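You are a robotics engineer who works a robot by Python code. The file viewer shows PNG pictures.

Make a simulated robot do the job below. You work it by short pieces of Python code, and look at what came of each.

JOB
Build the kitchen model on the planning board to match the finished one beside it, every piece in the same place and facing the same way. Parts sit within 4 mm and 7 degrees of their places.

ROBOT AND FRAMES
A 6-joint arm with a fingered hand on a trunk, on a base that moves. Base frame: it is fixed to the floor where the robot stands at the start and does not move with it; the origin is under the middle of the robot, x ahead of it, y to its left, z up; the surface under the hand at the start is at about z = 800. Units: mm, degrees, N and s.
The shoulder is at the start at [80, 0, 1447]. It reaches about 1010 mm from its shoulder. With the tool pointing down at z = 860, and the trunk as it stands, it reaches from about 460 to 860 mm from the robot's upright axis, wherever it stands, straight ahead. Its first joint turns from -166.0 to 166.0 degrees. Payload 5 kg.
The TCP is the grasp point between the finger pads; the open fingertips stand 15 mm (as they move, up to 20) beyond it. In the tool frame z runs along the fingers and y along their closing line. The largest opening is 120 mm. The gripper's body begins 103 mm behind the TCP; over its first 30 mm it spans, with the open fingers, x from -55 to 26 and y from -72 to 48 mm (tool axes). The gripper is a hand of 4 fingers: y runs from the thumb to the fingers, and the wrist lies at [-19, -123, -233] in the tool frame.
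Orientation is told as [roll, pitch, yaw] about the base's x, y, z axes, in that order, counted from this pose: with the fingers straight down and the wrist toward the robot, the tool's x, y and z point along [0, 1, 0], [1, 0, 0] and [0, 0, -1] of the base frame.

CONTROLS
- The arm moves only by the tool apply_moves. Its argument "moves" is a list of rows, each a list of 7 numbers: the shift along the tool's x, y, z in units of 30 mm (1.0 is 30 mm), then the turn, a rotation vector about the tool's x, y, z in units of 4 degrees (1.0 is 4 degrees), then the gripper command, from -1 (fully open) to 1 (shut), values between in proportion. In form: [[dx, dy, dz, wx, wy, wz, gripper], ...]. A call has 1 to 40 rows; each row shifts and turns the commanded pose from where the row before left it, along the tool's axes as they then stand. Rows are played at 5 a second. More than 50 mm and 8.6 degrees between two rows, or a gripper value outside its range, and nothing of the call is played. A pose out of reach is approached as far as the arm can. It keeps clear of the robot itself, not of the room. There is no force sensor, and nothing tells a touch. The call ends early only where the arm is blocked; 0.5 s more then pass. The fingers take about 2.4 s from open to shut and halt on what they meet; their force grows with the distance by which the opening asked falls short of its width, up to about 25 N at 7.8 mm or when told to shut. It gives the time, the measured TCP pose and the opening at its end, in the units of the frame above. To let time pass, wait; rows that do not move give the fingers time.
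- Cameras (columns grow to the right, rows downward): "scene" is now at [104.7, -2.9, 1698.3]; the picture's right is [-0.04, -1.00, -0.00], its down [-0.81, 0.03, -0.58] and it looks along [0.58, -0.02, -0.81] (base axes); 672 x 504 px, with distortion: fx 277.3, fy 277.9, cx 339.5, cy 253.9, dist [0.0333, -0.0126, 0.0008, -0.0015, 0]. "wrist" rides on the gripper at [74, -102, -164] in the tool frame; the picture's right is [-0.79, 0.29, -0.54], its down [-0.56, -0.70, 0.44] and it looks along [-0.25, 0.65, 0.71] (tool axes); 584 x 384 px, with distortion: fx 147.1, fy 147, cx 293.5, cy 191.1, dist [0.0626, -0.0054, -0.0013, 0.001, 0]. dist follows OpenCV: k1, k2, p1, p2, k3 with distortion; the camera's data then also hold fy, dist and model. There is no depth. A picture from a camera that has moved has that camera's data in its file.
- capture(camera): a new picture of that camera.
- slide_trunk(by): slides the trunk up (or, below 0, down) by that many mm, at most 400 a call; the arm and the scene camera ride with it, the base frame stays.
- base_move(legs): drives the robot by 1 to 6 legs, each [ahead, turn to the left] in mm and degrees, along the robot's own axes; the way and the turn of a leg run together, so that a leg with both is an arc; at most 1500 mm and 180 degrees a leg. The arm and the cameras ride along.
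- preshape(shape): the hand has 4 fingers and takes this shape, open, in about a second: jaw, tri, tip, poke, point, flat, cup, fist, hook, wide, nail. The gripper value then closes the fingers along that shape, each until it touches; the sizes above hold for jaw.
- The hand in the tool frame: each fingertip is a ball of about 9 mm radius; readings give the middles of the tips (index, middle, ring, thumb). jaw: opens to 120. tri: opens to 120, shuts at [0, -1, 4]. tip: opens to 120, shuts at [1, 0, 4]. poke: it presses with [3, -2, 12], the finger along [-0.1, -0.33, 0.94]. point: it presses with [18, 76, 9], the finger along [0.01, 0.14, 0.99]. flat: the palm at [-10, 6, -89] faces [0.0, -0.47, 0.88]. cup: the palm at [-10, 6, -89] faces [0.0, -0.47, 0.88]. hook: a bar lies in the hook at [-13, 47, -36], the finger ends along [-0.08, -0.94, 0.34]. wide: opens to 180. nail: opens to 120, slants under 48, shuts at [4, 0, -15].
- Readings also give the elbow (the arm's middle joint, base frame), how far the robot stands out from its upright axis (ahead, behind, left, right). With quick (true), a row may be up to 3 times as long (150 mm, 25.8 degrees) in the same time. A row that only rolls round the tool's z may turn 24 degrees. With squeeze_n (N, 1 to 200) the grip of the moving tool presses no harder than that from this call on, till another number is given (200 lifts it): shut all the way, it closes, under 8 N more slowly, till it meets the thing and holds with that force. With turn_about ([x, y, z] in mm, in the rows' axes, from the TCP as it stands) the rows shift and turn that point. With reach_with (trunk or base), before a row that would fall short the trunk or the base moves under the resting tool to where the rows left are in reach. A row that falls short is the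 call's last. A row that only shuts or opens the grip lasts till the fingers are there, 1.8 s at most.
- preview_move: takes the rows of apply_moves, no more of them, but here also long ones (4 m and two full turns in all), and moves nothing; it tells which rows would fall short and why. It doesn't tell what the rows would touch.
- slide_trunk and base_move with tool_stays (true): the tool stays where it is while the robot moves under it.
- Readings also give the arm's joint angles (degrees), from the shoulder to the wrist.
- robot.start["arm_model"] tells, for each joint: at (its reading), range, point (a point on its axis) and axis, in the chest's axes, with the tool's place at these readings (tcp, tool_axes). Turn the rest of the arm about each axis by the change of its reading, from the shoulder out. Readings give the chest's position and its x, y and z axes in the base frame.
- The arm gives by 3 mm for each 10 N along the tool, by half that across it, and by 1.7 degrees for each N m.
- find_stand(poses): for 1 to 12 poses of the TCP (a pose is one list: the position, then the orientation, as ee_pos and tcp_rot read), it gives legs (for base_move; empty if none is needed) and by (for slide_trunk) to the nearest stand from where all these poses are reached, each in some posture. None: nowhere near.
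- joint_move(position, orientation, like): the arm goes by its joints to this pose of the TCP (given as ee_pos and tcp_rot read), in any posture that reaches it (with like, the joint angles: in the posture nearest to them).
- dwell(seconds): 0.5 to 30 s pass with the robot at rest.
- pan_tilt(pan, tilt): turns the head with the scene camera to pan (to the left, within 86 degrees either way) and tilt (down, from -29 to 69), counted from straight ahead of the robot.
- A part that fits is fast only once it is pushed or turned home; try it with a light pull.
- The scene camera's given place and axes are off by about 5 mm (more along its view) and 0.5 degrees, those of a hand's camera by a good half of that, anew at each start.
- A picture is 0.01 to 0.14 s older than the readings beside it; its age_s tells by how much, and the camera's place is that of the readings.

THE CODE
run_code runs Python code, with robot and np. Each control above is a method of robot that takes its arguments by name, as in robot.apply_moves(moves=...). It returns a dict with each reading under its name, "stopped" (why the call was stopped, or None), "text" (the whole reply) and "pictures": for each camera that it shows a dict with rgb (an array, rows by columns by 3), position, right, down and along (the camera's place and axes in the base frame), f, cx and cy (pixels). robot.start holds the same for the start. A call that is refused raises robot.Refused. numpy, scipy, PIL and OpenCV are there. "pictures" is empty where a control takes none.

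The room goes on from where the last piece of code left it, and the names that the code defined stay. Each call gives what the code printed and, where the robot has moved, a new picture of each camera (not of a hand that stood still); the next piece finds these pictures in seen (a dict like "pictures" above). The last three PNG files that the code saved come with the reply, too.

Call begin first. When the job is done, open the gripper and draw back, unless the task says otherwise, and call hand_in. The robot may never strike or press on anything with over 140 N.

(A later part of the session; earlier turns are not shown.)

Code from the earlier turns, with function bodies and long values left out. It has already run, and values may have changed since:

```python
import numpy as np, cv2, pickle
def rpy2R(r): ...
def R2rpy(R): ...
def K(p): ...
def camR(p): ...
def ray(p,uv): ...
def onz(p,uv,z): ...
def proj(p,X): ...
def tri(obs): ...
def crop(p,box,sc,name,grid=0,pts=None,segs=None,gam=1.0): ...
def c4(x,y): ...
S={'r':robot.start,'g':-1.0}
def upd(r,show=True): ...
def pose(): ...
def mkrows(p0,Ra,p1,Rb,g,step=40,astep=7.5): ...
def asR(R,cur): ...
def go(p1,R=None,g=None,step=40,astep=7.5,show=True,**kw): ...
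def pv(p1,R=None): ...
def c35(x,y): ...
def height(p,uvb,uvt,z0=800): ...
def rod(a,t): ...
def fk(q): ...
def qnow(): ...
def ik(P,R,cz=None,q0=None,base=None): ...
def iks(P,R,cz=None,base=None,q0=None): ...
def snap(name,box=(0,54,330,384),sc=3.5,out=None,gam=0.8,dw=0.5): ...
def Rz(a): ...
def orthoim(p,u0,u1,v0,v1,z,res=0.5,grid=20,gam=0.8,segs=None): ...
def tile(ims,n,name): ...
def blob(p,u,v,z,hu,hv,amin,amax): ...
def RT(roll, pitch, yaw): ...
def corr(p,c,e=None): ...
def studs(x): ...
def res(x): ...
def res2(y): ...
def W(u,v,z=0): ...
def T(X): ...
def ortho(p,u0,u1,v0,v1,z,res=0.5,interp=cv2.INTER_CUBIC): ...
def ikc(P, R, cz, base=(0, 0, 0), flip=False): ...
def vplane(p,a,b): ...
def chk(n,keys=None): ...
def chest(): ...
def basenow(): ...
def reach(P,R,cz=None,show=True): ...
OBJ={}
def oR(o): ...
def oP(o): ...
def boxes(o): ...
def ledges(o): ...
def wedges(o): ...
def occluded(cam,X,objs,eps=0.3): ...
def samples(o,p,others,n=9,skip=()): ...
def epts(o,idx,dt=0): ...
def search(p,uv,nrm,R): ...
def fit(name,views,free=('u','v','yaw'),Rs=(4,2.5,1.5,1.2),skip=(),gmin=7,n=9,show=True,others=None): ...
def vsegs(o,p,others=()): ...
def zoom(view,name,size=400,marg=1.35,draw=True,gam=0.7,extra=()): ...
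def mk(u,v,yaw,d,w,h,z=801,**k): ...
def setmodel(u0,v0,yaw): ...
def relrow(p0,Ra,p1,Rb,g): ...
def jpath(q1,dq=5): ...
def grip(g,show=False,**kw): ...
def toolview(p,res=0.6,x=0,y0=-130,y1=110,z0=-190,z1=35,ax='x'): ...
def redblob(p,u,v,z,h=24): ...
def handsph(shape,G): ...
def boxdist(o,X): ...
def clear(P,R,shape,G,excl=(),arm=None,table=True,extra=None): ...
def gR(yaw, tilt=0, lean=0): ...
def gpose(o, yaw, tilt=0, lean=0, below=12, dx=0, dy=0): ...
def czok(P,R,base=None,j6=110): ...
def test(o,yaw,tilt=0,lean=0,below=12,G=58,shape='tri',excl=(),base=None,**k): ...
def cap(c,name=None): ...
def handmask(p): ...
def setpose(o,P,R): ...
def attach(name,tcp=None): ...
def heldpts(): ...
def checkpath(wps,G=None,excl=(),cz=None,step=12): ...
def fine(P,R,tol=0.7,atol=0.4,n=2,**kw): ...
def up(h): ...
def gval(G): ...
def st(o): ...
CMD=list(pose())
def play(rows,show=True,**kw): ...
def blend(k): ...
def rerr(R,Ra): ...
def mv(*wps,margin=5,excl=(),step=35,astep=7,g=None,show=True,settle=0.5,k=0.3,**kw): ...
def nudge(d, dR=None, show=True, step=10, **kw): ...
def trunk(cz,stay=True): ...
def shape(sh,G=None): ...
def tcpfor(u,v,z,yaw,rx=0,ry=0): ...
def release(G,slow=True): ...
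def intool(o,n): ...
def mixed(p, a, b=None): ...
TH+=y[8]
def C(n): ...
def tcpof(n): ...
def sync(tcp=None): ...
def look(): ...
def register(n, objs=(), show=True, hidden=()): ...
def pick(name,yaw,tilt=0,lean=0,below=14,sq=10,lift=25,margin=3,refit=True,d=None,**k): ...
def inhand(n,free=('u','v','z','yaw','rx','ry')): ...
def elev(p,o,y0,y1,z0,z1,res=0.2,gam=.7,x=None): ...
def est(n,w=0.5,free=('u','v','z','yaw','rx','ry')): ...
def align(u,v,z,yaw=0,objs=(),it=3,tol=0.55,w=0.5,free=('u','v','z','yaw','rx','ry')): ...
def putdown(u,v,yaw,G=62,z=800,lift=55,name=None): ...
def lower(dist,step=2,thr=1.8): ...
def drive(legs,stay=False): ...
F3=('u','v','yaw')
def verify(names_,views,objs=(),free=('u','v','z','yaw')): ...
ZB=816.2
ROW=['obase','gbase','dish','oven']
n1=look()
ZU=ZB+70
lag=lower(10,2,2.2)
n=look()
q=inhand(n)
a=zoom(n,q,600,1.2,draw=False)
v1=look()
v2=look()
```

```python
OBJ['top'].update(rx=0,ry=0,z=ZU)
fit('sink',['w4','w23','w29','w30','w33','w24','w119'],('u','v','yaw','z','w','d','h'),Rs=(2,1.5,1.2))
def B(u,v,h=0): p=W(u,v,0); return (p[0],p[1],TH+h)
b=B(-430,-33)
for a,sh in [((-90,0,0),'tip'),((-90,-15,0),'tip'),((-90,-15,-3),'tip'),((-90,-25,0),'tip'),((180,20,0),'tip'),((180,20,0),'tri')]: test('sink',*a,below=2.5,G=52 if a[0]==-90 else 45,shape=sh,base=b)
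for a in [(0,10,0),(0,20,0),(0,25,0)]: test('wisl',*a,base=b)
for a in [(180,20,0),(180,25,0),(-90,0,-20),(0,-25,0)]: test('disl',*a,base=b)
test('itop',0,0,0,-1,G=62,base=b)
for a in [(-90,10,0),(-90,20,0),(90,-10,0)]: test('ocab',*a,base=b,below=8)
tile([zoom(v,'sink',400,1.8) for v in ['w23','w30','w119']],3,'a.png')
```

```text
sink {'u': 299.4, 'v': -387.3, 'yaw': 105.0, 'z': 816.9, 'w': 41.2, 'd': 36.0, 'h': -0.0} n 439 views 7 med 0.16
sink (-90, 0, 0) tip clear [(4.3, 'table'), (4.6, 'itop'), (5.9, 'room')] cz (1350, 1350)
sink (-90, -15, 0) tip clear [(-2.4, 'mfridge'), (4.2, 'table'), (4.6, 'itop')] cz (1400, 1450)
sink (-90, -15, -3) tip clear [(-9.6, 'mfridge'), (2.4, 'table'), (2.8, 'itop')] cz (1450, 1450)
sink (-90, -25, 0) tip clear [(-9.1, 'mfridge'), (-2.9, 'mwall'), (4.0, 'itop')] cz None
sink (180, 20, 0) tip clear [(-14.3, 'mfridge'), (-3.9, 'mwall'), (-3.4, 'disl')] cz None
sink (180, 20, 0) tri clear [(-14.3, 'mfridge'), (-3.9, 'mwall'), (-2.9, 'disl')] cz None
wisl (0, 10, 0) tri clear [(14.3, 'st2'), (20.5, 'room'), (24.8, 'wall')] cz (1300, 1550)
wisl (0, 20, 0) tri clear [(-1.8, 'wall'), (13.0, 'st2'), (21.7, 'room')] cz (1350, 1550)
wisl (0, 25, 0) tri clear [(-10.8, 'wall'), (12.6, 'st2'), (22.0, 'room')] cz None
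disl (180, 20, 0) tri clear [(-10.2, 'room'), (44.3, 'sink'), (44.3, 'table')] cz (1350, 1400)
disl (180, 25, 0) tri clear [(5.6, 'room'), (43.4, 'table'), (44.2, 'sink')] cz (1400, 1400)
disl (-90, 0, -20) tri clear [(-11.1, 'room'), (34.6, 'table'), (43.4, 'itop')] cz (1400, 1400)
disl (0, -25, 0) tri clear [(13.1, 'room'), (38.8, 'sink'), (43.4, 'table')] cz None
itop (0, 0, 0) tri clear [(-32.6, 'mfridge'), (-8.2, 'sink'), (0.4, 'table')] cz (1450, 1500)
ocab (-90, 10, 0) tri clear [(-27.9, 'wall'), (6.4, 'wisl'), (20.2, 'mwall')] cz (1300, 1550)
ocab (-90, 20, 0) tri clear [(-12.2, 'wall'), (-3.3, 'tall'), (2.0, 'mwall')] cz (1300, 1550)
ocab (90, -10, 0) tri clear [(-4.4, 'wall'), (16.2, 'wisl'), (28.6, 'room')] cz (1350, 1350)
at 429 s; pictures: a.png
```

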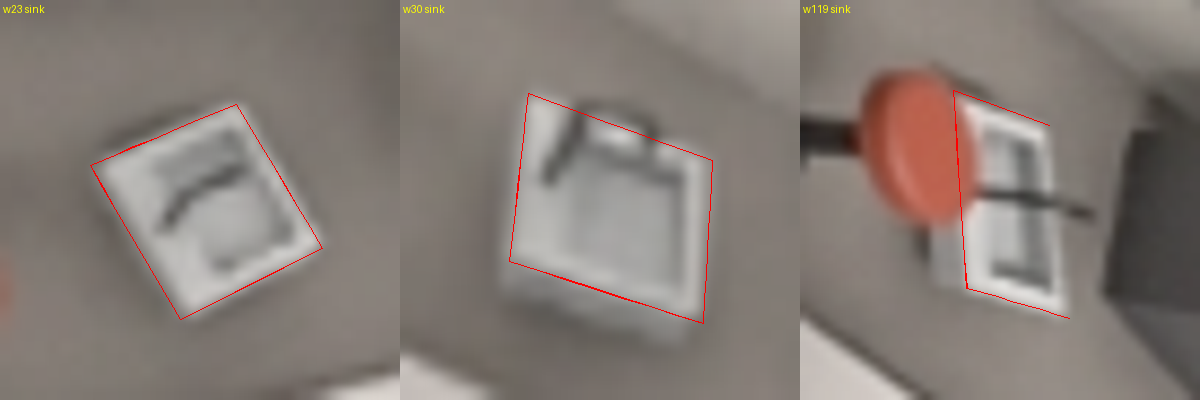

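```python
OBJ['sink'].update(z=809.5,h=7.4,d=36,w=41.5)
mv(W(20,-100,1080)); shape('tip',50)
drive([[100,0]])
P,R=gpose(OBJ['sink'],-90,0,0,4)
for cz in (1330,1360,1390,1420):
    q,e,pts=ikc(P,R,cz,basenow()); print(cz,q.round(0),round(e,1),clear(P,R,'tip',50,('sink',),arm=pts)[:6])
mv((W(280,-385,1060),R))
```

```text
at [  21.  -100.8 1079.8] err [ 1.  -0.8 -0.2] [ 0.1  0.1 -0.1] gap 61.9 clr [(45.4, 'tall'), (66.1, 'top')] j6 106
base [-430.  -32. 1460.] 0.1 None tcp [ 121. -100. 1080.]
1330 [ 37.  49.  41.  31. -68. -58.] 0.0 [(2.9, 'table'), (5.1, 'itop'), (6.4, 'room'), (15.4, 'disl'), (20.4, 'mfridge'), (28.9, 'mwall')]
1360 [ 37.  51.  32.  33. -62. -62.] 0.0 [(2.9, 'table'), (5.1, 'itop'), (6.4, 'room'), (15.4, 'disl'), (20.4, 'mfridge'), (50.0, 'st2')]
1390 [ 37.  58.  12.  37. -51. -71.] 1.5 [(2.9, 'table'), (5.1, 'itop'), (6.4, 'room'), (15.4, 'disl'), (20.4, 'mfridge'), (50.0, 'st2')]
1420 [ 37.  55.  12.  39. -48. -73.] 13.1 [(2.9, 'table'), (5.1, 'itop'), (6.4, 'room'), (15.4, 'disl'), (20.4, 'mfridge'), (50.0, 'st2')]
at [ 279.4 -385.3 1060.8] err [-0.6 -0.3  0.8] [-0.1 -0.2  0.2] gap 50.4 clr [(25.7, 'room'), (57.1, 'mwall')] j6 105
at 440 s; pictures: scene, wrist
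```

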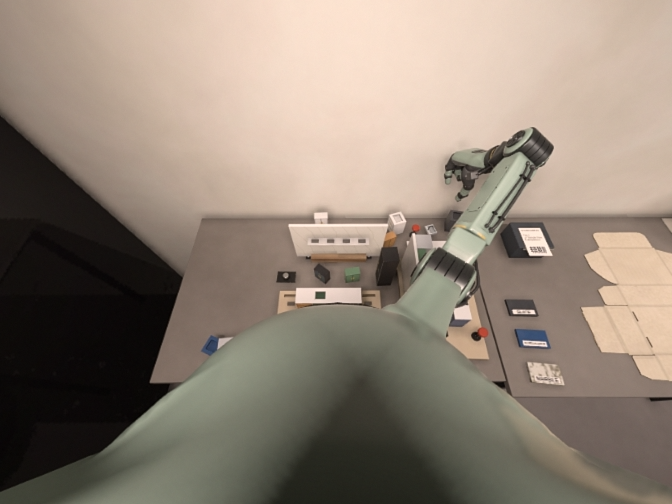

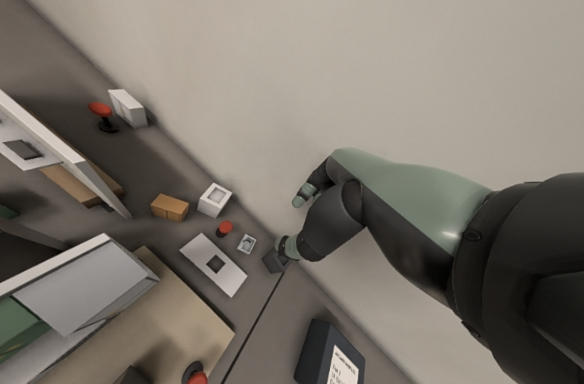

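```python
def trunk(cz,margin=15):
    c0=chest()[0][2];d=cz-c0
    if abs(d)<=8: return
    P,R=pose();q=qnow();w=999
    for z in np.linspace(c0,cz,6)[1:]:
        q,e,pts=ik(P,R,z,q);A=np.r_[np.linspace(pts[1],pts[2],10),np.linspace(pts[2],pts[4],10)];r=np.r_[np.linspace(60,62,10),np.linspace(60,42,10)]
        w=min(w,min(float((boxdist(b,A)-r).min()) for b in OBJ.values()))
        if e>0.5 or w<margin or q[2]<8 or (q[1]<-14.5 and q[1]<qnow()[1]): raise RuntimeError(f'trunk not moved {z} {q.round(0)} {e} {w}')
    r=upd(robot.slide_trunk(by=float(d),tool_stays=True),False);upd(robot.dwell(seconds=0.5),False);sync();CMD[:]=pose()
    if r.get('stopped'): print('trunk',r['text'])
mv(W(290,-387,920),step=20); trunk(1358)
mv((P+up(45),R),step=15,margin=4)
n=look(); o=dict(OBJ['sink']); fit(o,[n],('u','v','yaw'),Rs=(2,1.2),n=13,others=[]); fit('itop',[n],Rs=(2,1.2),n=21); fit('disl',[n],Rs=(2,1.2))
p=C(n)
crop(p,(200,150,350,300),6,'a.png',gam=.7,segs=vsegs(o,p)+[(W(365,-300,800),W(365,-470,800))])
```

```text
at [ 289.8 -387.6  919.3] err [-0.2 -0.6 -0.7] [-0.  -0.   0.1] gap 50.4 clr [(15.7, 'room'), (70.5, 'disl')] j6 85
at [ 299.1 -386.4  863.2] err [-0.3  0.9  0.8] [-0.1 -0.1  0.1] gap 50.4 clr [(6.3, 'room'), (33.2, 'sink')] j6 78
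 {'u': 298.9, 'v': -387.6, 'yaw': 104.8} n 59 views 1 med 0.33
itop {'u': 225.0, 'v': -365.0, 'yaw': 0.1} n 192 views 1 med 0.22
disl {'u': 321.7, 'v': -473.2, 'yaw': 77.9} n 49 views 1 med 0.07
at 447 s; pictures: scene, wrist, a.png
```

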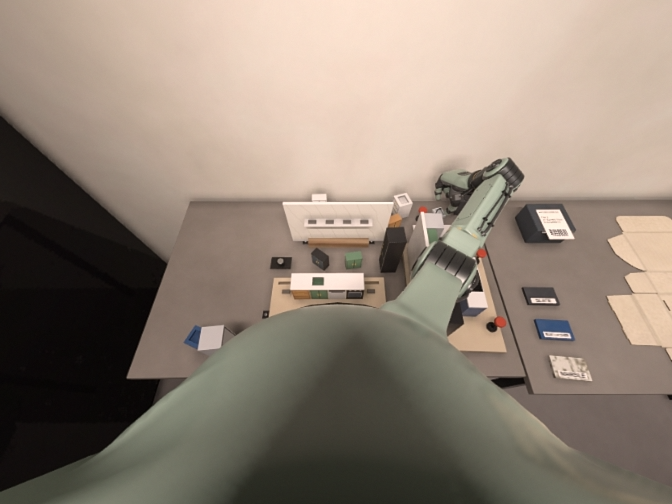

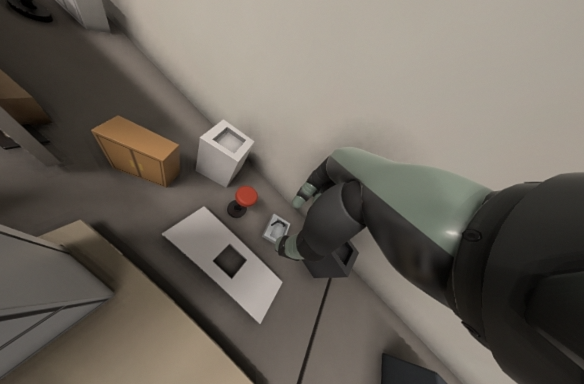

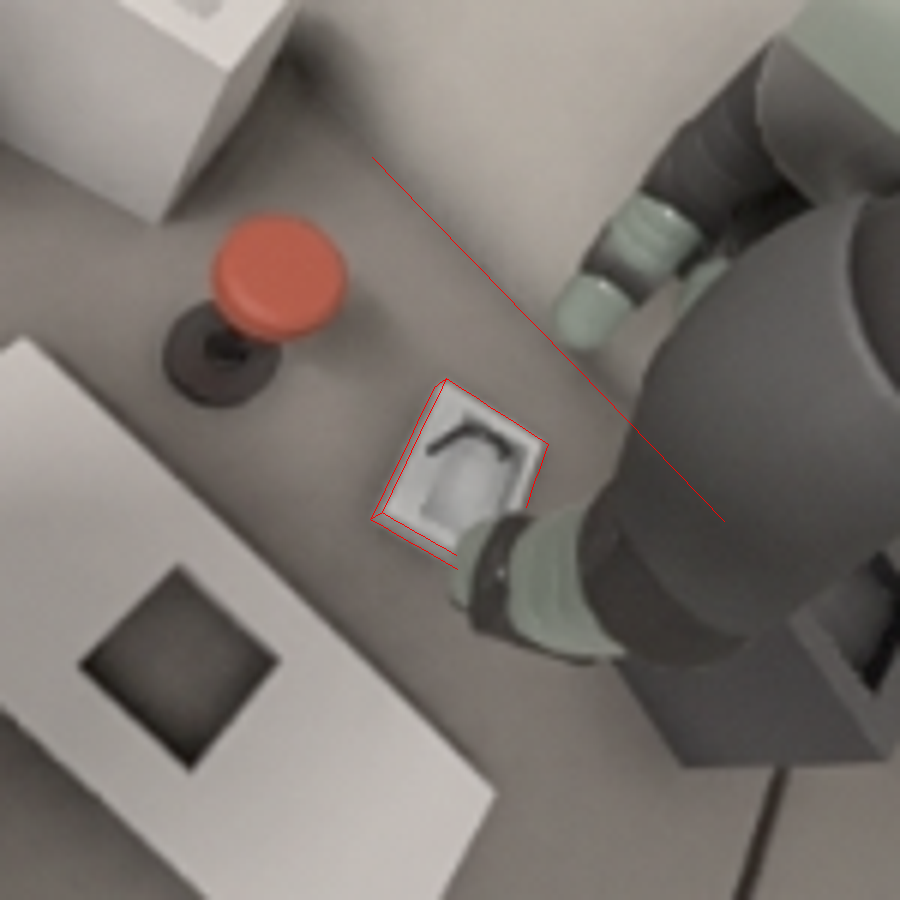

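```python
OBJ['sink'].update(u=299.1,v=-387.5,yaw=104.9)
mo=OBJ['mtop']; print(st(mo))
tile([orthoim(C(v),-70,20,-330,-250,z,0.2,grid=10,gam=.6) for z in (891,897) for v in ['w2','w3','w31','w32']],4,'a.png')
```

```text
{'u': np.float64(0.3), 'v': np.float64(-285.0), 'z': 885.5, 'yaw': 88.4, 'rx': 0, 'ry': 0}
at 447 s; pictures: a.png
```

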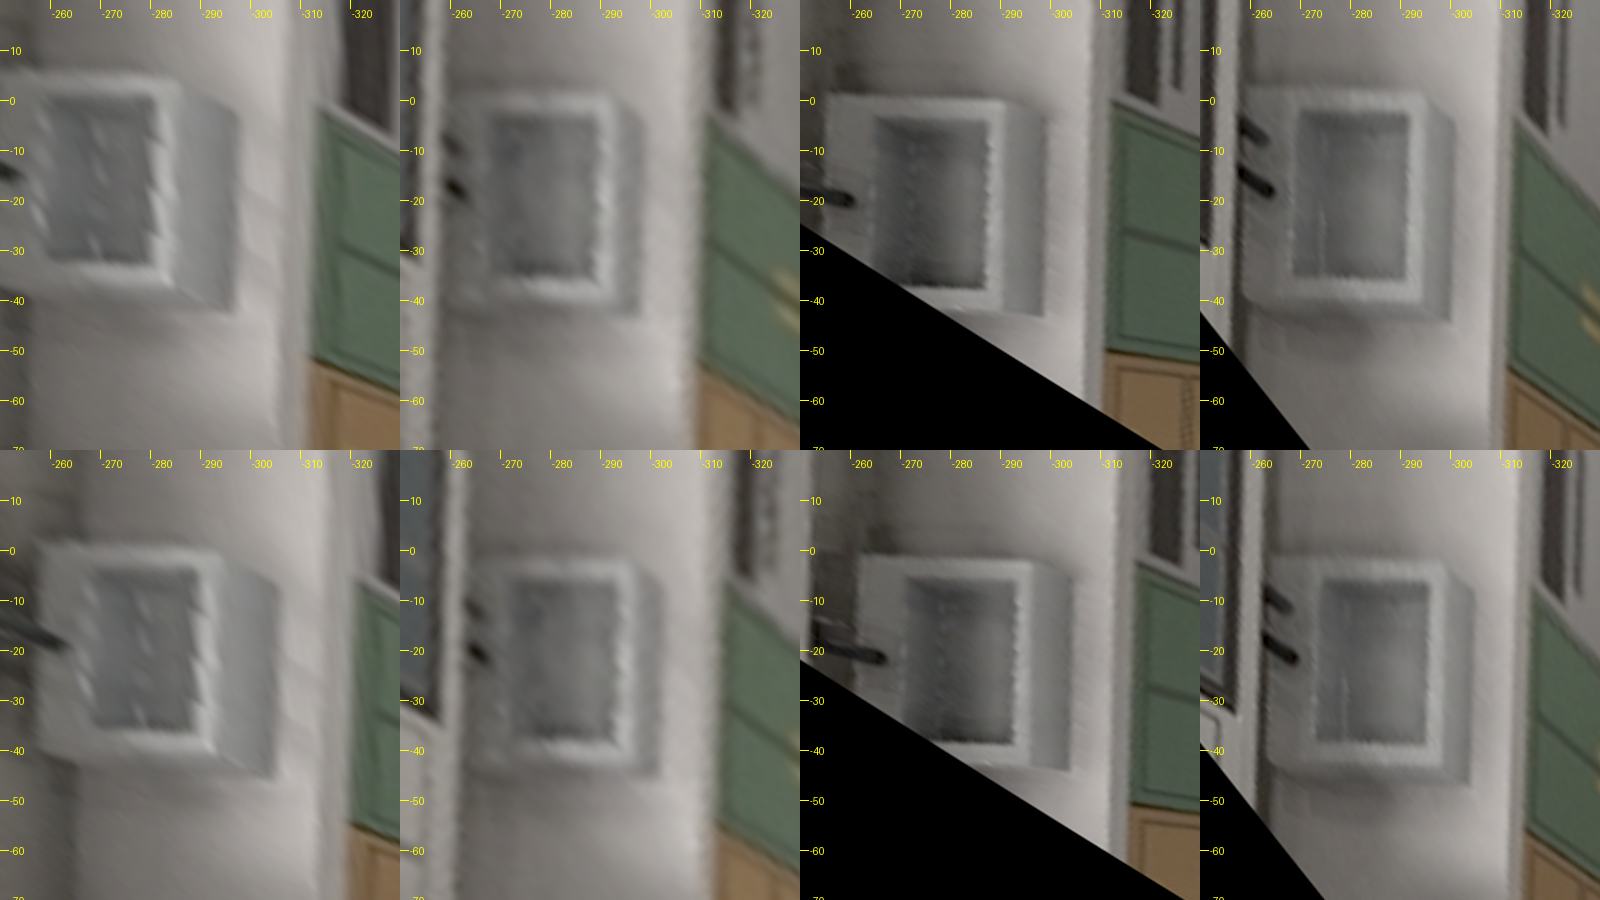

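```python
OBJ['sink'].update(z=807.5,h=9.4)
P,R=gpose(OBJ['sink'],-90,0,0,3.5); P=P+R@[0,0.7,0]
mv((P,R),margin=1.5,step=10); 
grip(1,squeeze_n=6); upd(robot.dwell(seconds=0.6),False); print(S['r']['finger_gap'],S['r']['fingertips'],T(pose()[0]))
n1=look(); fit('sink',[n1],Rs=(2,1.2),n=13); attach('sink',tcpof(n1)); a=zoom(n1,'sink',500,2.2)
nudge([-3,0,25],step=6); n=look(); inhand(n); print(S['r']['finger_gap'],S['r']['fingertips'])
tile([a,zoom(n,'sink',500,2.2)],2,'a.png')
```

```text
at [ 298.8 -386.3  818. ] err [-1.   1.   0.1] [-0.1 -0.1 -0.2] gap 50.4 clr [(3.3, 'sink'), (3.4, 'table')] j6 69
36.0 [[0.3, 27.0, 5.2], [-11.6, -3.2, -68.9], [-32.1, -5.7, -76.6], [0.7, -27.8, 3.0]] [ 298.7608388  -386.34902321  817.9       ]
sink {'u': 300.4, 'v': -387.5, 'yaw': 105.2} n 44 views 1 med 0.09
nudge [ 296.6 -385.4  844.7] err [0.2 1.7 1.8] [-0.1  0.  -0.1] gap 36.0
held model {'u': 297.9, 'v': -386.8, 'z': 834.2, 'yaw': 105.1, 'rx': 0.1, 'ry': -0.0} fit {'u': 303.9, 'v': -388.3, 'z': 825.1, 'yaw': 106.2, 'rx': -1.0, 'ry': 0.4}
36.0 [[0.3, 27.0, 5.2], [-11.6, -3.2, -68.9], [-32.7, -6.2, -77.5], [0.7, -27.8, 3.0]]
at 453 s; pictures: scene, wrist, a.png
```

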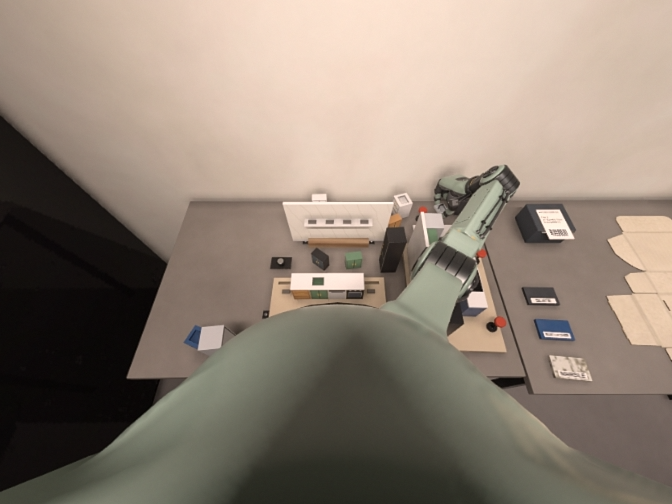

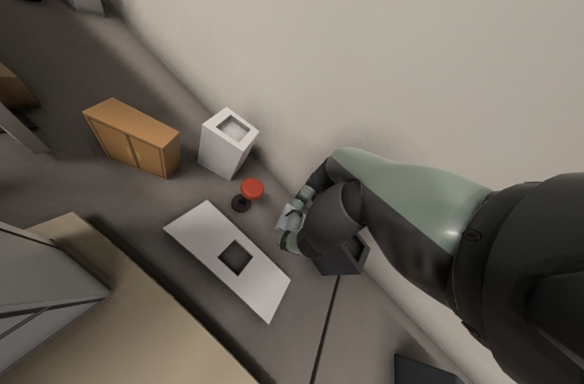

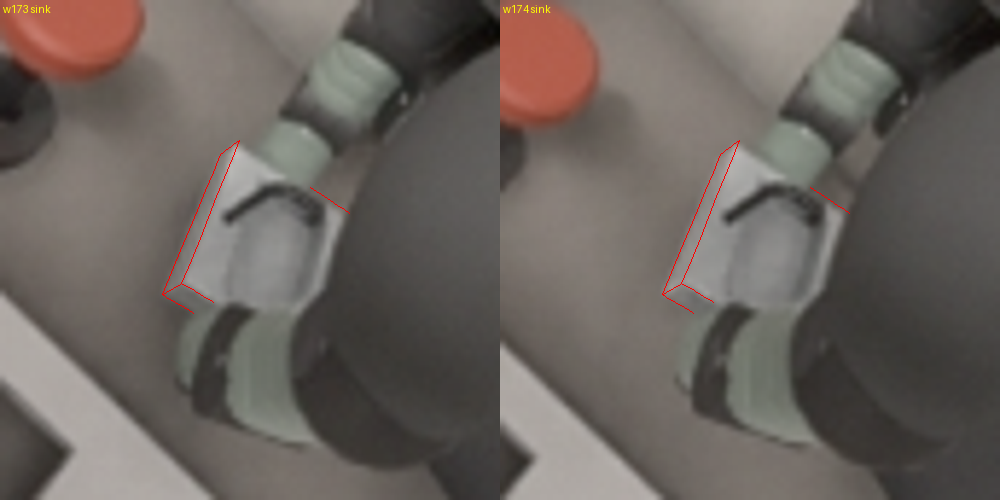

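```python
mv(W(285,-387,920),step=15); trunk(1450)
mv(W(270,-380,1060),(W(170,-150,1060),RT(0,0,0))); trunk(1520)
drive([[-150,0]])
P,R=tcpfor(1,26.4,905,0)
mv((W(0,0,1020),RT(0,0,-30)),(P+up(50),R),P,astep=5)
n=look(); register(n); o=dict(OBJ['top']); fit(o,[n],F3,Rs=(2,1.2),n=25,others=[OBJ['sink']]); inhand(n,F3)
zoom(n,'sink',700,4,extra=['top']).save('a.png')
```

```text
at [ 286.1 -385.8  920.1] err [1.1 1.2 0.1] [-0.  -0.1 -0.1] gap 36.0 clr [(11.4, 'room'), (26.7, 'mfridge')] j6 81
at [ 170.5 -152.2 1061.5] err [ 0.5 -2.2  1.5] [0.2 0.3 0.3] gap 35.2 clr [(21.4, 'room'), (43.4, 'wall')] j6 101
base [-580.  -33. 1518.] 0.1 None tcp [  20. -151. 1062.]
at [  3.5  27.6 915.7] err [1.5 0.5 0.4] [-0.3  0.1 -0.1] gap 35.8 clr [(9.7, 'top'), (14.5, 'obase')] j6 114
reg w175 ['i0', 's0'] 0 [-0.5  0.8 -0.1] [-0.03 -0.    0.05]
 {'u': -1.1, 'v': -0.1, 'yaw': 0.2} n 130 views 1 med 0.26
held model {'u': 1.4, 'v': 28.2, 'z': 904.9, 'yaw': -0.1, 'rx': -0.3, 'ry': 0.1} fit {'u': 1.8, 'v': 28.4, 'z': 904.9, 'yaw': -0.9, 'rx': -0.3, 'ry': 0.1}
at 472 s; pictures: scene, wrist, a.png
```

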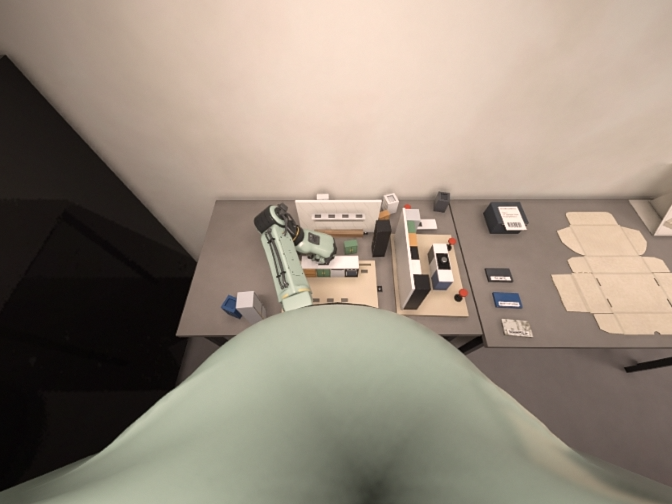

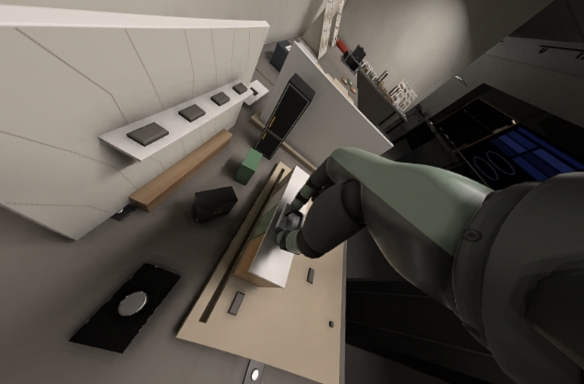

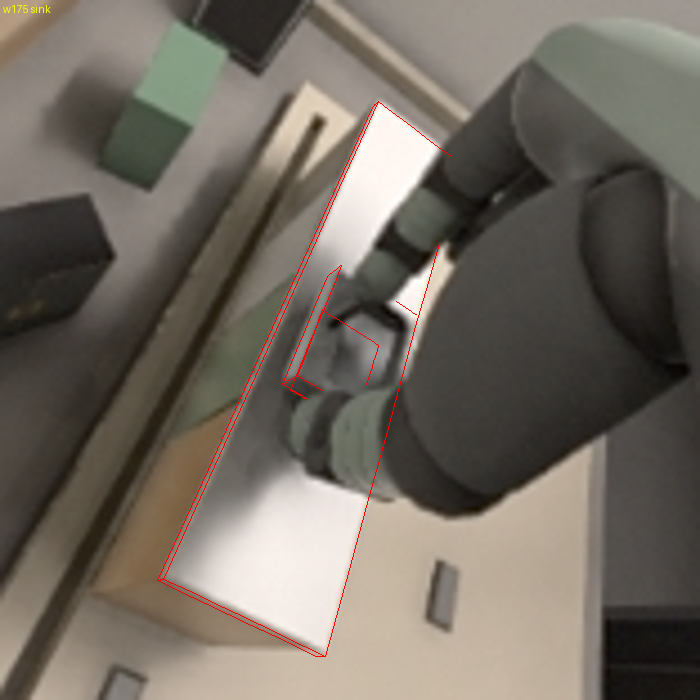

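```python
nudge([-0.6,-2.3,-4]); n=look(); register(n,['top']); inhand(n,F3)
e=OBJ['sink']; d=np.array([1-e['u'],26.2-e['v'],0]); print(d)
if np.abs(d).max()>0.7: nudge(d)
lag=lower(7,1.7,2.2); n=look(); register(n,['top']); inhand(n,F3); a=zoom(n,'sink',500,2.5,draw=False)
release(48); n2=look(); nudge([0,0,40],step=12,show=False); v1=look()
tile([a,zoom(n2,dict(OBJ['sink'],z=891),500,2.5),zoom(v1,dict(OBJ['sink'],z=891),500,2.5)],3,'a.png')
```

```text
nudge [  3.7  25.2 911.7] err [1.8 0.3 0.3] [-0.2  0.  -0.1] gap 35.8
reg w176 ['i0', 's0'] 28 [-0.3  1.4 -1.6] [-0.01  0.02 -0.06]
held model {'u': 1.6, 'v': 26.0, 'z': 900.4, 'yaw': -0.0, 'rx': -0.3, 'ry': 0.1} fit {'u': 1.7, 'v': 25.9, 'z': 900.4, 'yaw': -1.0, 'rx': -0.3, 'ry': 0.1}
[-0.58362045  0.24978276  0.        ]
  lowered (travel, lag) [(-1.2, 0.5), (-3.0, 0.4), (-1.8, 3.3)]
reg w177 ['i0', 's0'] 31 [-0.4  1.4 -2. ] [ 0.02  0.04 -0.06]
held model {'u': 0.3, 'v': 26.3, 'z': 897.2, 'yaw': -0.1, 'rx': -0.2, 'ry': -0.1} fit {'u': -0.6, 'v': 28.9, 'z': 897.2, 'yaw': 0.7, 'rx': -0.2, 'ry': -0.1}
at 480 s; pictures: scene, wrist, a.png
```

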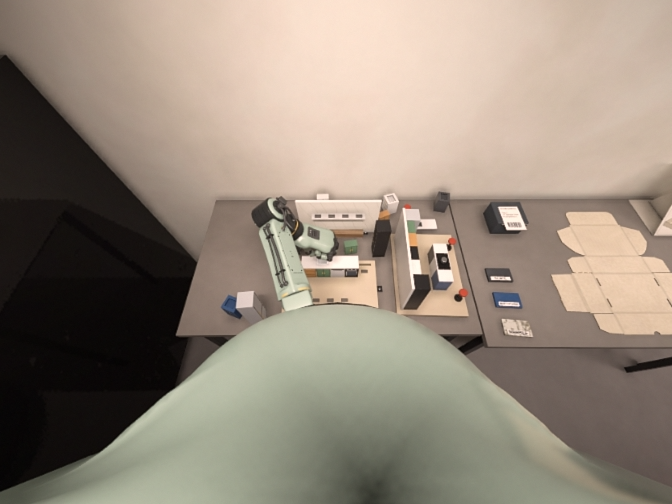

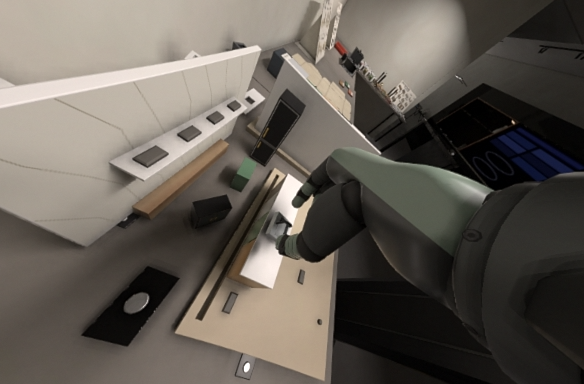

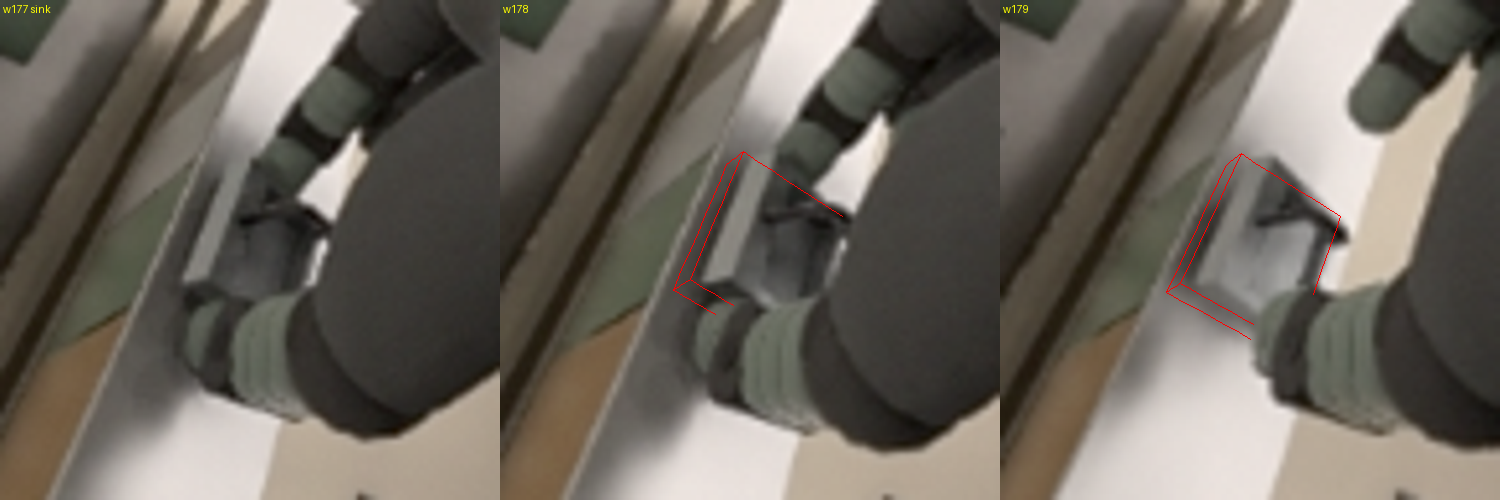

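```python
mv((W(0,0,975),RT(0,0,-40)),(W(-10,-40,945),RT(0,0,0))); v2=look()
mv((W(70,-30,945),RT(0,0,0))); v3=look()
mv((W(-10,-50,945),RT(20,0,30))); v4=look()
for v in (v2,v3,v4): register(v)
o=dict(OBJ['sink'],u=0,v=26,z=895,rx=0,ry=-10,yaw=0)
tile([zoom(v,o,500,2.2,draw=False) for v in (v2,v3,v4)],3,'a.png')
```

```text
at [ -9.6 -39.3 944.6] err [ 0.4  0.7 -0.4] [ 0.1 -0.1 -0.1] gap 49.8 clr [(29.2, 'sink'), (39.5, 'top')] j6 110
at [ 68.5 -29.3 943.7] err [-1.5  0.7 -1.3] [ 0.1 -0.  -0.3] gap 49.9 clr [(35.9, 'wall'), (39.2, 'sink')] j6 70
at [-10.1 -49.7 945.5] err [-0.1  0.3  0.5] [ 0.2 -0.2 -0.3] gap 49.9 clr [(38.8, 'top'), (39.6, 'sink')] j6 89
reg w180 ['i0', 'i1', 'i2'] 0 [ 0.  -0.1  0.1] [ 0.01 -0.   -0.  ]
reg w181 [] 0 [0. 0. 0.] [0. 0. 0.]
reg w182 ['i0', 'i1', 'i2', 's0'] 0 [ 0.  -0.7 -0.4] [ 0.11 -0.01 -0.04]
at 487 s; pictures: scene, wrist, a.png
```

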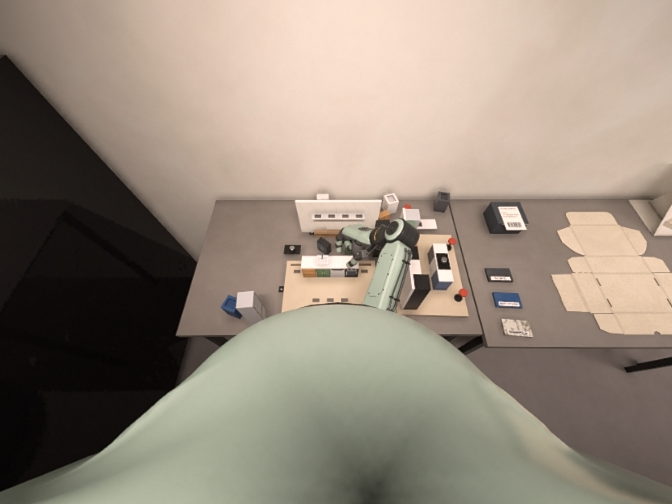

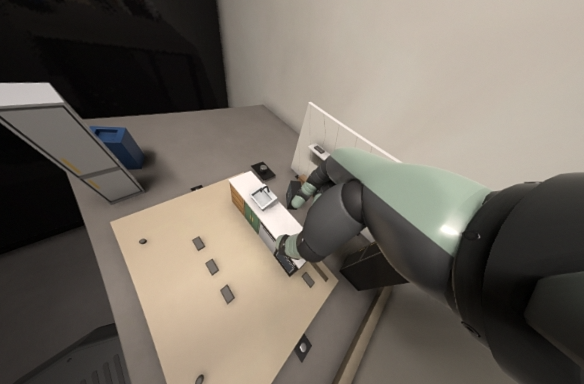

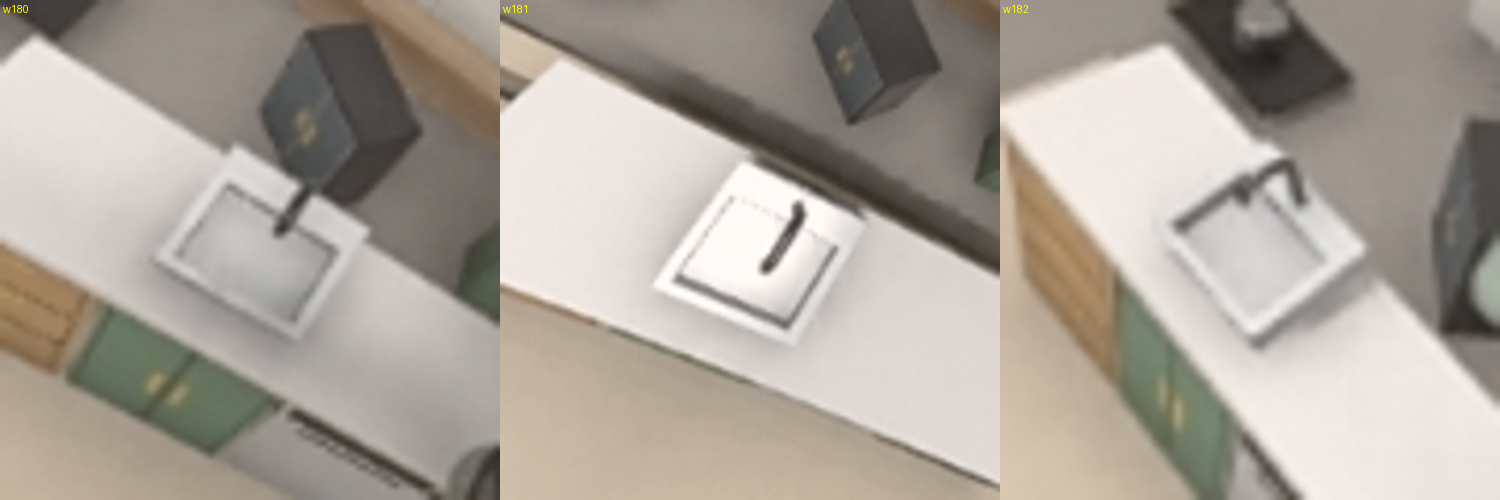

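```python
register(v3,['top']); 
o=OBJ['sink']; o.update(u=3,v=26,z=896,rx=0,ry=-14,yaw=0,hole=23,holew=33.5,hx=-3)
fit('sink',[v2,v3,v4,v1],('u','v','z','yaw','rx','ry'),Rs=(4,3,2,1.2),n=13)
fit('sink',[v2,v3,v4,v1],('u','v','z','yaw','rx','ry','hole','holew','hx','d','w'),Rs=(1.5,1.2),n=13)
t=dict(OBJ['top']); fit(t,[v2,v3,v4],('u','v','z','yaw','d'),Rs=(1.5,1.2),n=25,others=[o])
tile([zoom(v,o,400,2.2) for v in (v2,v3,v4,v1)],4,'a.png')
tile([orthoim(C(v),-35,35,-10,60,891,0.15,grid=5) for v in ['w170','w171']],2,'b.png')
```

```text
reg w181 [] 36 [0.5 0.8 1. ] [-0.03  0.04  0.04]
sink {'u': 4.5, 'v': 25.5, 'z': 894.1, 'yaw': -3.4, 'rx': -9.1, 'ry': -29.2} n 461 views 4 med 0.34
sink {'u': 4.0, 'v': 25.8, 'z': 894.5, 'yaw': -1.1, 'rx': -7.6, 'ry': -29.1, 'hole': 22.5, 'holew': 33.6, 'hx': -1.9, 'd': 36.3, 'w': 39.7} n 457 views 4 med 0.13
 {'u': -1.0, 'v': 0.9, 'z': 886.2, 'yaw': -0.0, 'd': 49.8} n 285 views 3 med 0.14
at 487 s; pictures: a.png, b.png
```

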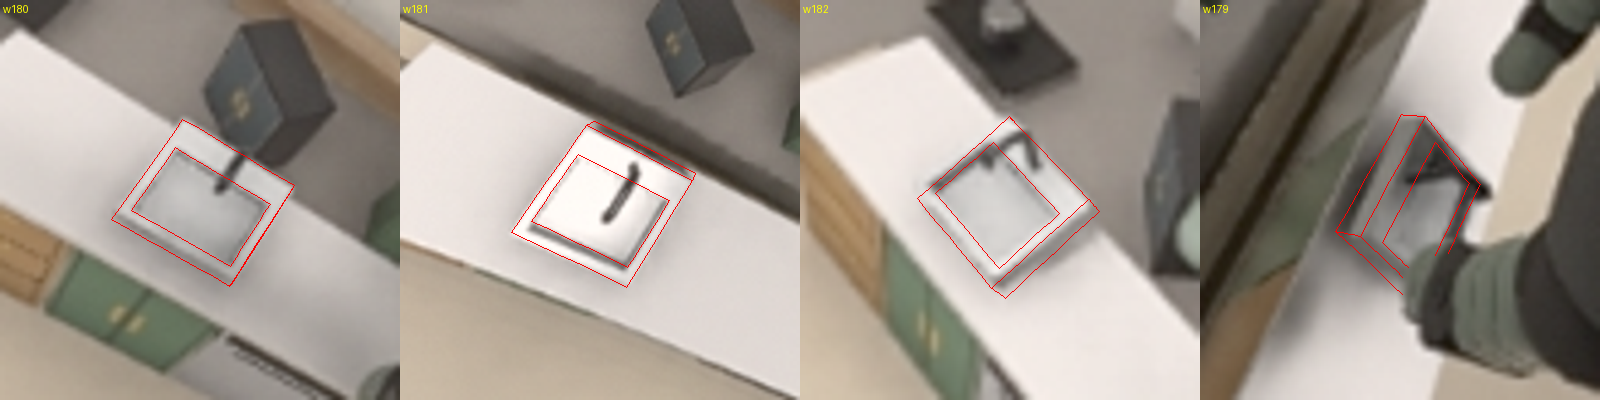

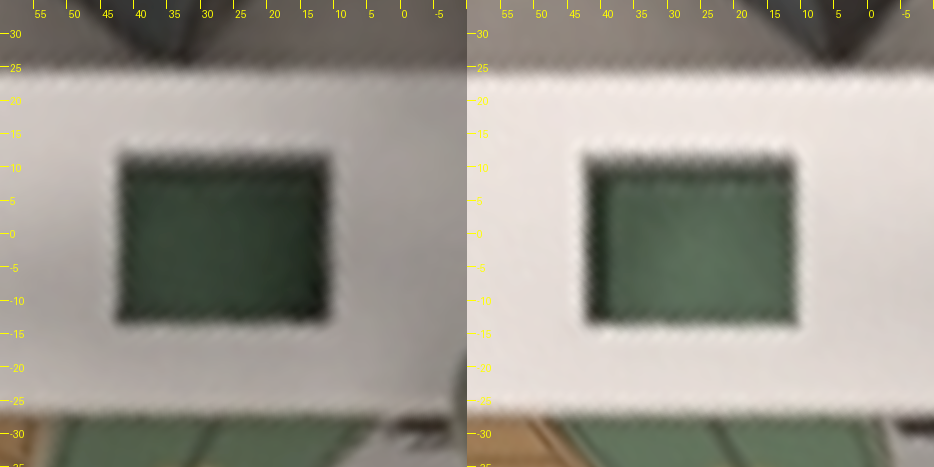

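```python
oo=dict(OBJ['sink'],u=0,v=26,z=895,rx=0,ry=-10,yaw=0,d=36,w=41.5,hole=0)
def zbox(view,o,marg):
    p=C(view);uv=proj(p,np.array(wedges(o)).reshape(-1,3));c=(uv.max(0)+uv.min(0))/2;h=int(min(200,max((uv.max(0)-uv.min(0)).max()*marg/2,12)));return int(c[0])-h,int(c[1])-h,2*h
pts={v2:[(234,146),(370,230),(298,338),(152,256)],v3:[(245,160),(366,222),(294,346),(153,286)],v4:[(265,142),(366,246),(255,333),(165,222)]}
for i in range(4):
    ob=[]
    for v in pts:
        x0,y0,s_=zbox(v,oo,2.2); ob.append((C(v),(x0+pts[v][i][0]*s_/500-.5,y0+pts[v][i][1]*s_/500-.5)))
    X,e=tri(ob); print(T(X).round(1),e)
mv((W(-20,-40,950),RT(0,0,0)),(W(-40,0,915),RT(0,-35,0))); v5=look(); register(v5)
tile([zoom(v5,oo,600,2.2,draw=False),zoom('w30',mk(299.4,-387.4,105,36,41,9,z=808),600,1.8,draw=False),zoom('w32',mk(-22,-282,88,36,41,9,z=891),600,1.5,draw=False)],3,'a.png')
```

```text
[ 14.4  45.8 911.5] [1.2, 1.4, 0.4]
[ 14.    7.  913.1] [0.4, 0.3, 0.1]
[-17.1   7.  903.1] [1.1, 0.9, 0.7]
[-16.   45.5 900.1] [1.5, 1.3, 1.6]
Traceback (most recent call last):
  File "code81", line 11, in <module>
    mv((W(-20,-40,950),RT(0,0,0)),(W(-40,0,915),RT(0,-35,0))); v5=look(); register(v5)
    ~~^^^^^^^^^^^^^^^^^^^^^^^^^^^^^^^^^^^^^^^^^^^^^^^^^^^^^^^
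RuntimeError: not moved: clearance [(17.2, 'sink'), (29.7, 'top'), (31.3, 'gbase')] unreachable (array([-40.,  -0., 915.]), array([ -3., -20., 101., -20., -10.,  20.]), np.float64(0.0)) j6 86
at 487 s; pictures: none, as the robot has not moved
```

```python
OBJ['sink'].update(u=1.8,v=26.3,z=898,yaw=0,rx=0,ry=-18.5,d=36,w=41,h=9.4,hole=0)
grip(gval(70)); upd(robot.dwell(seconds=0.5),False); tip=np.array(S['r']['fingertips'][0]); print(tip)
R=RT(0,0,0); Pt=lambda u,v,z: W(u,v,z)-R@np.array([0.5,tip[1],4.6])
mv((W(-20,-20,960),R),Pt(32,22,945),Pt(32,22,907),margin=2,step=15)
ims=[]; n=look(); register(n); ims.append(zoom(n,oo,400,2.5,draw=False))
for d in (-5,-2,-2):
    nudge([d,0,0],step=2); n=look(); ims.append(zoom(n,oo,400,2.5,draw=False))
tile(ims,4,'a.png')
```

```text
[ 0.  44.6  3.2]
at [-11.6  21.4 912. ] err [ 1.  -0.1  0.4] [-0.1 -0.   0.2] gap 67.8 clr [(2.3, 'sink'), (7.3, 'top')] j6 86
reg w183 ['b0', 'i0', 'i1', 'i2', 's0'] 0 [ 0.2  0.4 -0.3] [-0.01  0.05  0.03]
nudge [-17.7  21.8 911.3] err [-0.3  0.3 -0.4] [-0.1 -0.   0.1] gap 67.8
nudge [-20.1  21.3 912.1] err [-0.8 -0.1  0.4] [-0.1 -0.   0.1] gap 67.9
nudge [-22.2  21.6 912.2] err [-0.9  0.1  0.5] [-0.1 -0.   0.1] gap 67.9
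at 496 s; pictures: scene, wrist, a.png
```

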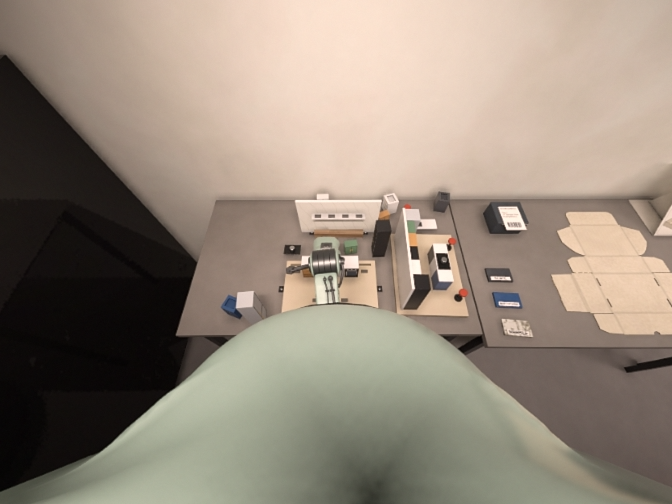

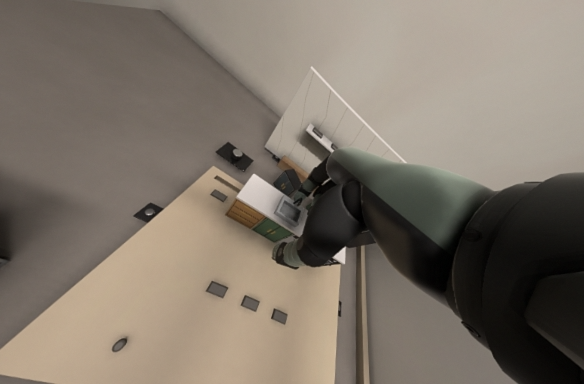

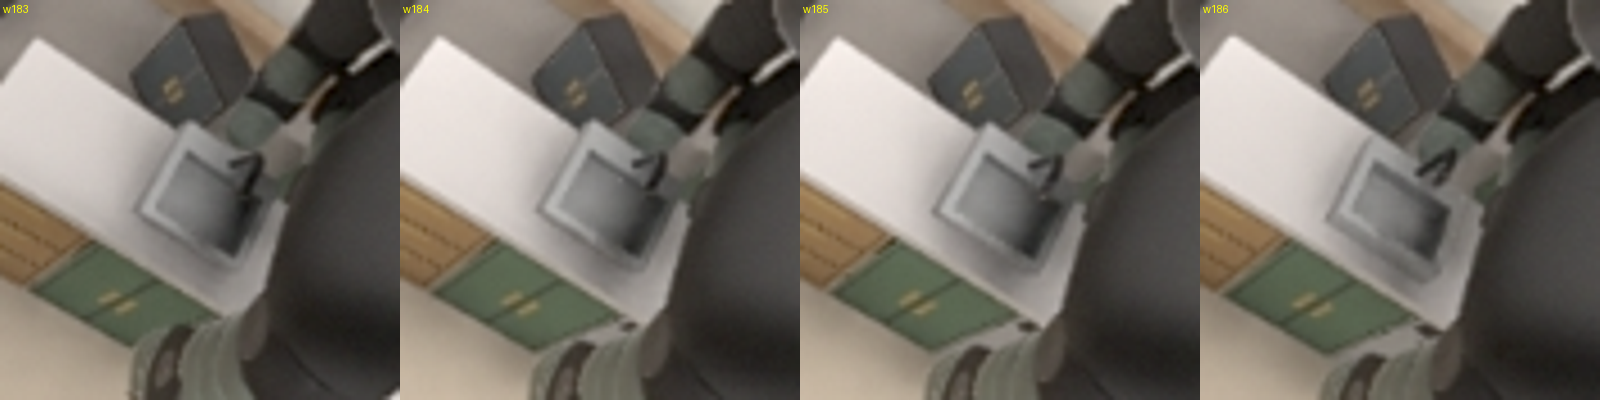

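```python
nudge([7,0,2],show=False); nudge([0,0,40],step=15,show=False)
OBJ['sink'].update(u=0.5,v=26.3,z=891,yaw=0,rx=0,ry=0,hole=23,holew=33.5,hx=-3)
mv((W(-10,-40,945),RT(0,0,0))); v2=look()
mv((W(50,-30,945),RT(0,0,0))); v3=look()
mv((W(-10,-50,945),RT(20,0,30))); v4=look()
for v in (v2,v3,v4): register(v,['top'],show=False)
fit('sink',[v2,v3,v4],('u','v','z','yaw','rx','ry'),Rs=(2.5,1.5,1.2),n=13)
t=dict(OBJ['top']); fit(t,[v2,v3,v4],('u','v','z','yaw'),Rs=(1.5,1.2),n=25,others=[OBJ['sink']])
tile([zoom(v,'sink',450,2.2,draw=d) for v,d in ((v2,0),(v3,0),(v4,0),(v4,1))],4,'a.png')
```

```text
at [-10.3 -40.6 945. ] err [-0.3 -0.6  0. ] [-0.1 -0.1  0.3] gap 67.9 clr [(37.3, 'sink'), (40.3, 'top')] j6 72
at [ 50.7 -29.  945.6] err [0.7 1.  0.6] [-0.1 -0.1  0.3] gap 67.9 clr [(39.5, 'top'), (43.6, 'sink')] j6 70
at [-10.1 -49.8 944.4] err [-0.1  0.2 -0.6] [-0.  -0.  -0.1] gap 67.9 clr [(40.0, 'top'), (42.6, 'sink')] j6 89
sink {'u': 1.7, 'v': 27.3, 'z': 887.5, 'yaw': 1.2, 'rx': 7.6, 'ry': -2.3} n 293 views 3 med 0.22
 {'u': -0.8, 'v': 0.9, 'z': 886.4, 'yaw': 0.1} n 294 views 3 med 0.16
at 503 s; pictures: scene, wrist, a.png
```

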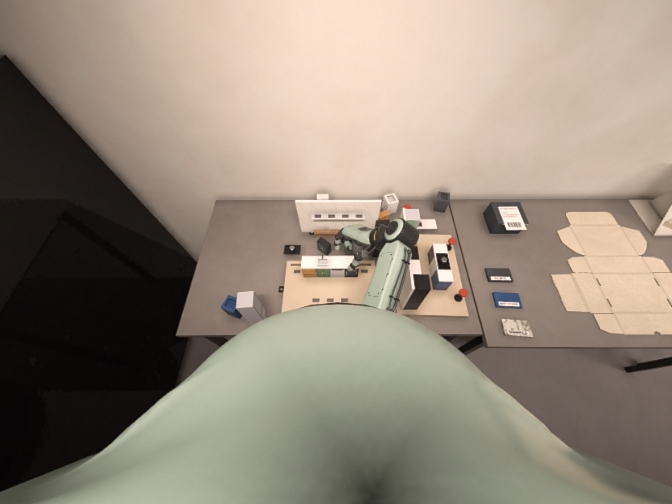

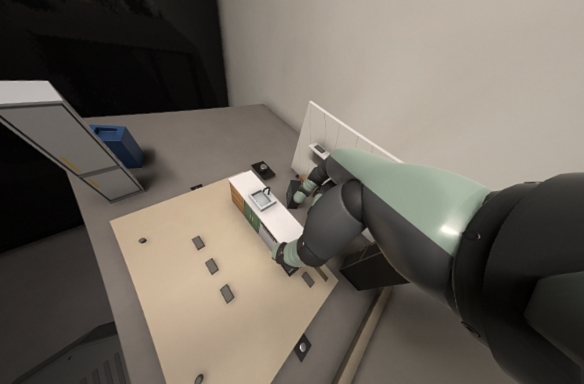

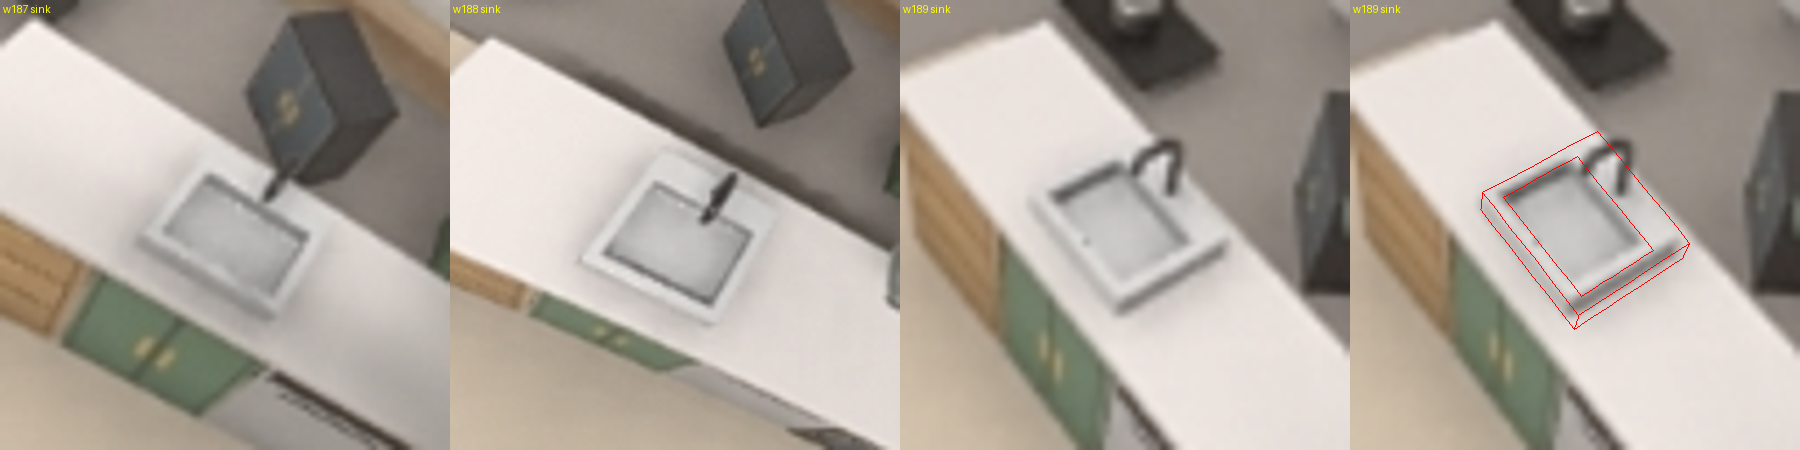

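```python
pts={v2:[(207,174),(310,234),(266,291),(161,226)],v3:[(204,183),(304,234),(264,304),(152,243)],v4:[(222,160),(291,241),(222,284),(150,196)]}
for i in range(4):
    ob=[]
    for v in pts:
        x0,y0,s_=zbox(v,OBJ['sink'],2.2); ob.append((C(v),(x0+pts[v][i][0]*s_/450-.5,y0+pts[v][i][1]*s_/450-.5)))
    X,e=tri(ob); print(T(X).round(1),e)
tile([orthoim(C(v),-35,35,-10,60,900,0.18,grid=5,gam=1.6) for v in (v2,v3,v4)],3,'a.png')
OBJ['sink'].update(u=0.5,v=26.3,z=891,yaw=0,rx=0,ry=0,hole=0)
# slot
tile([orthoim(C(v),15,55,-175,175,ZB,0.22,grid=10,gam=1) for v in ('w7','w22','w29')],1,'b.png')
```

```text
[  6.6  42.4 899.8] [0.2, 0.5, 0.7]
[  5.8  10.6 902.1] [0.3, 0.1, 0.2]
[-14.3  11.3 899.5] [1.3, 1.1, 0.5]
[-12.6  44.  897.2] [0.6, 0.4, 0.8]
at 503 s; pictures: a.png, b.png
```

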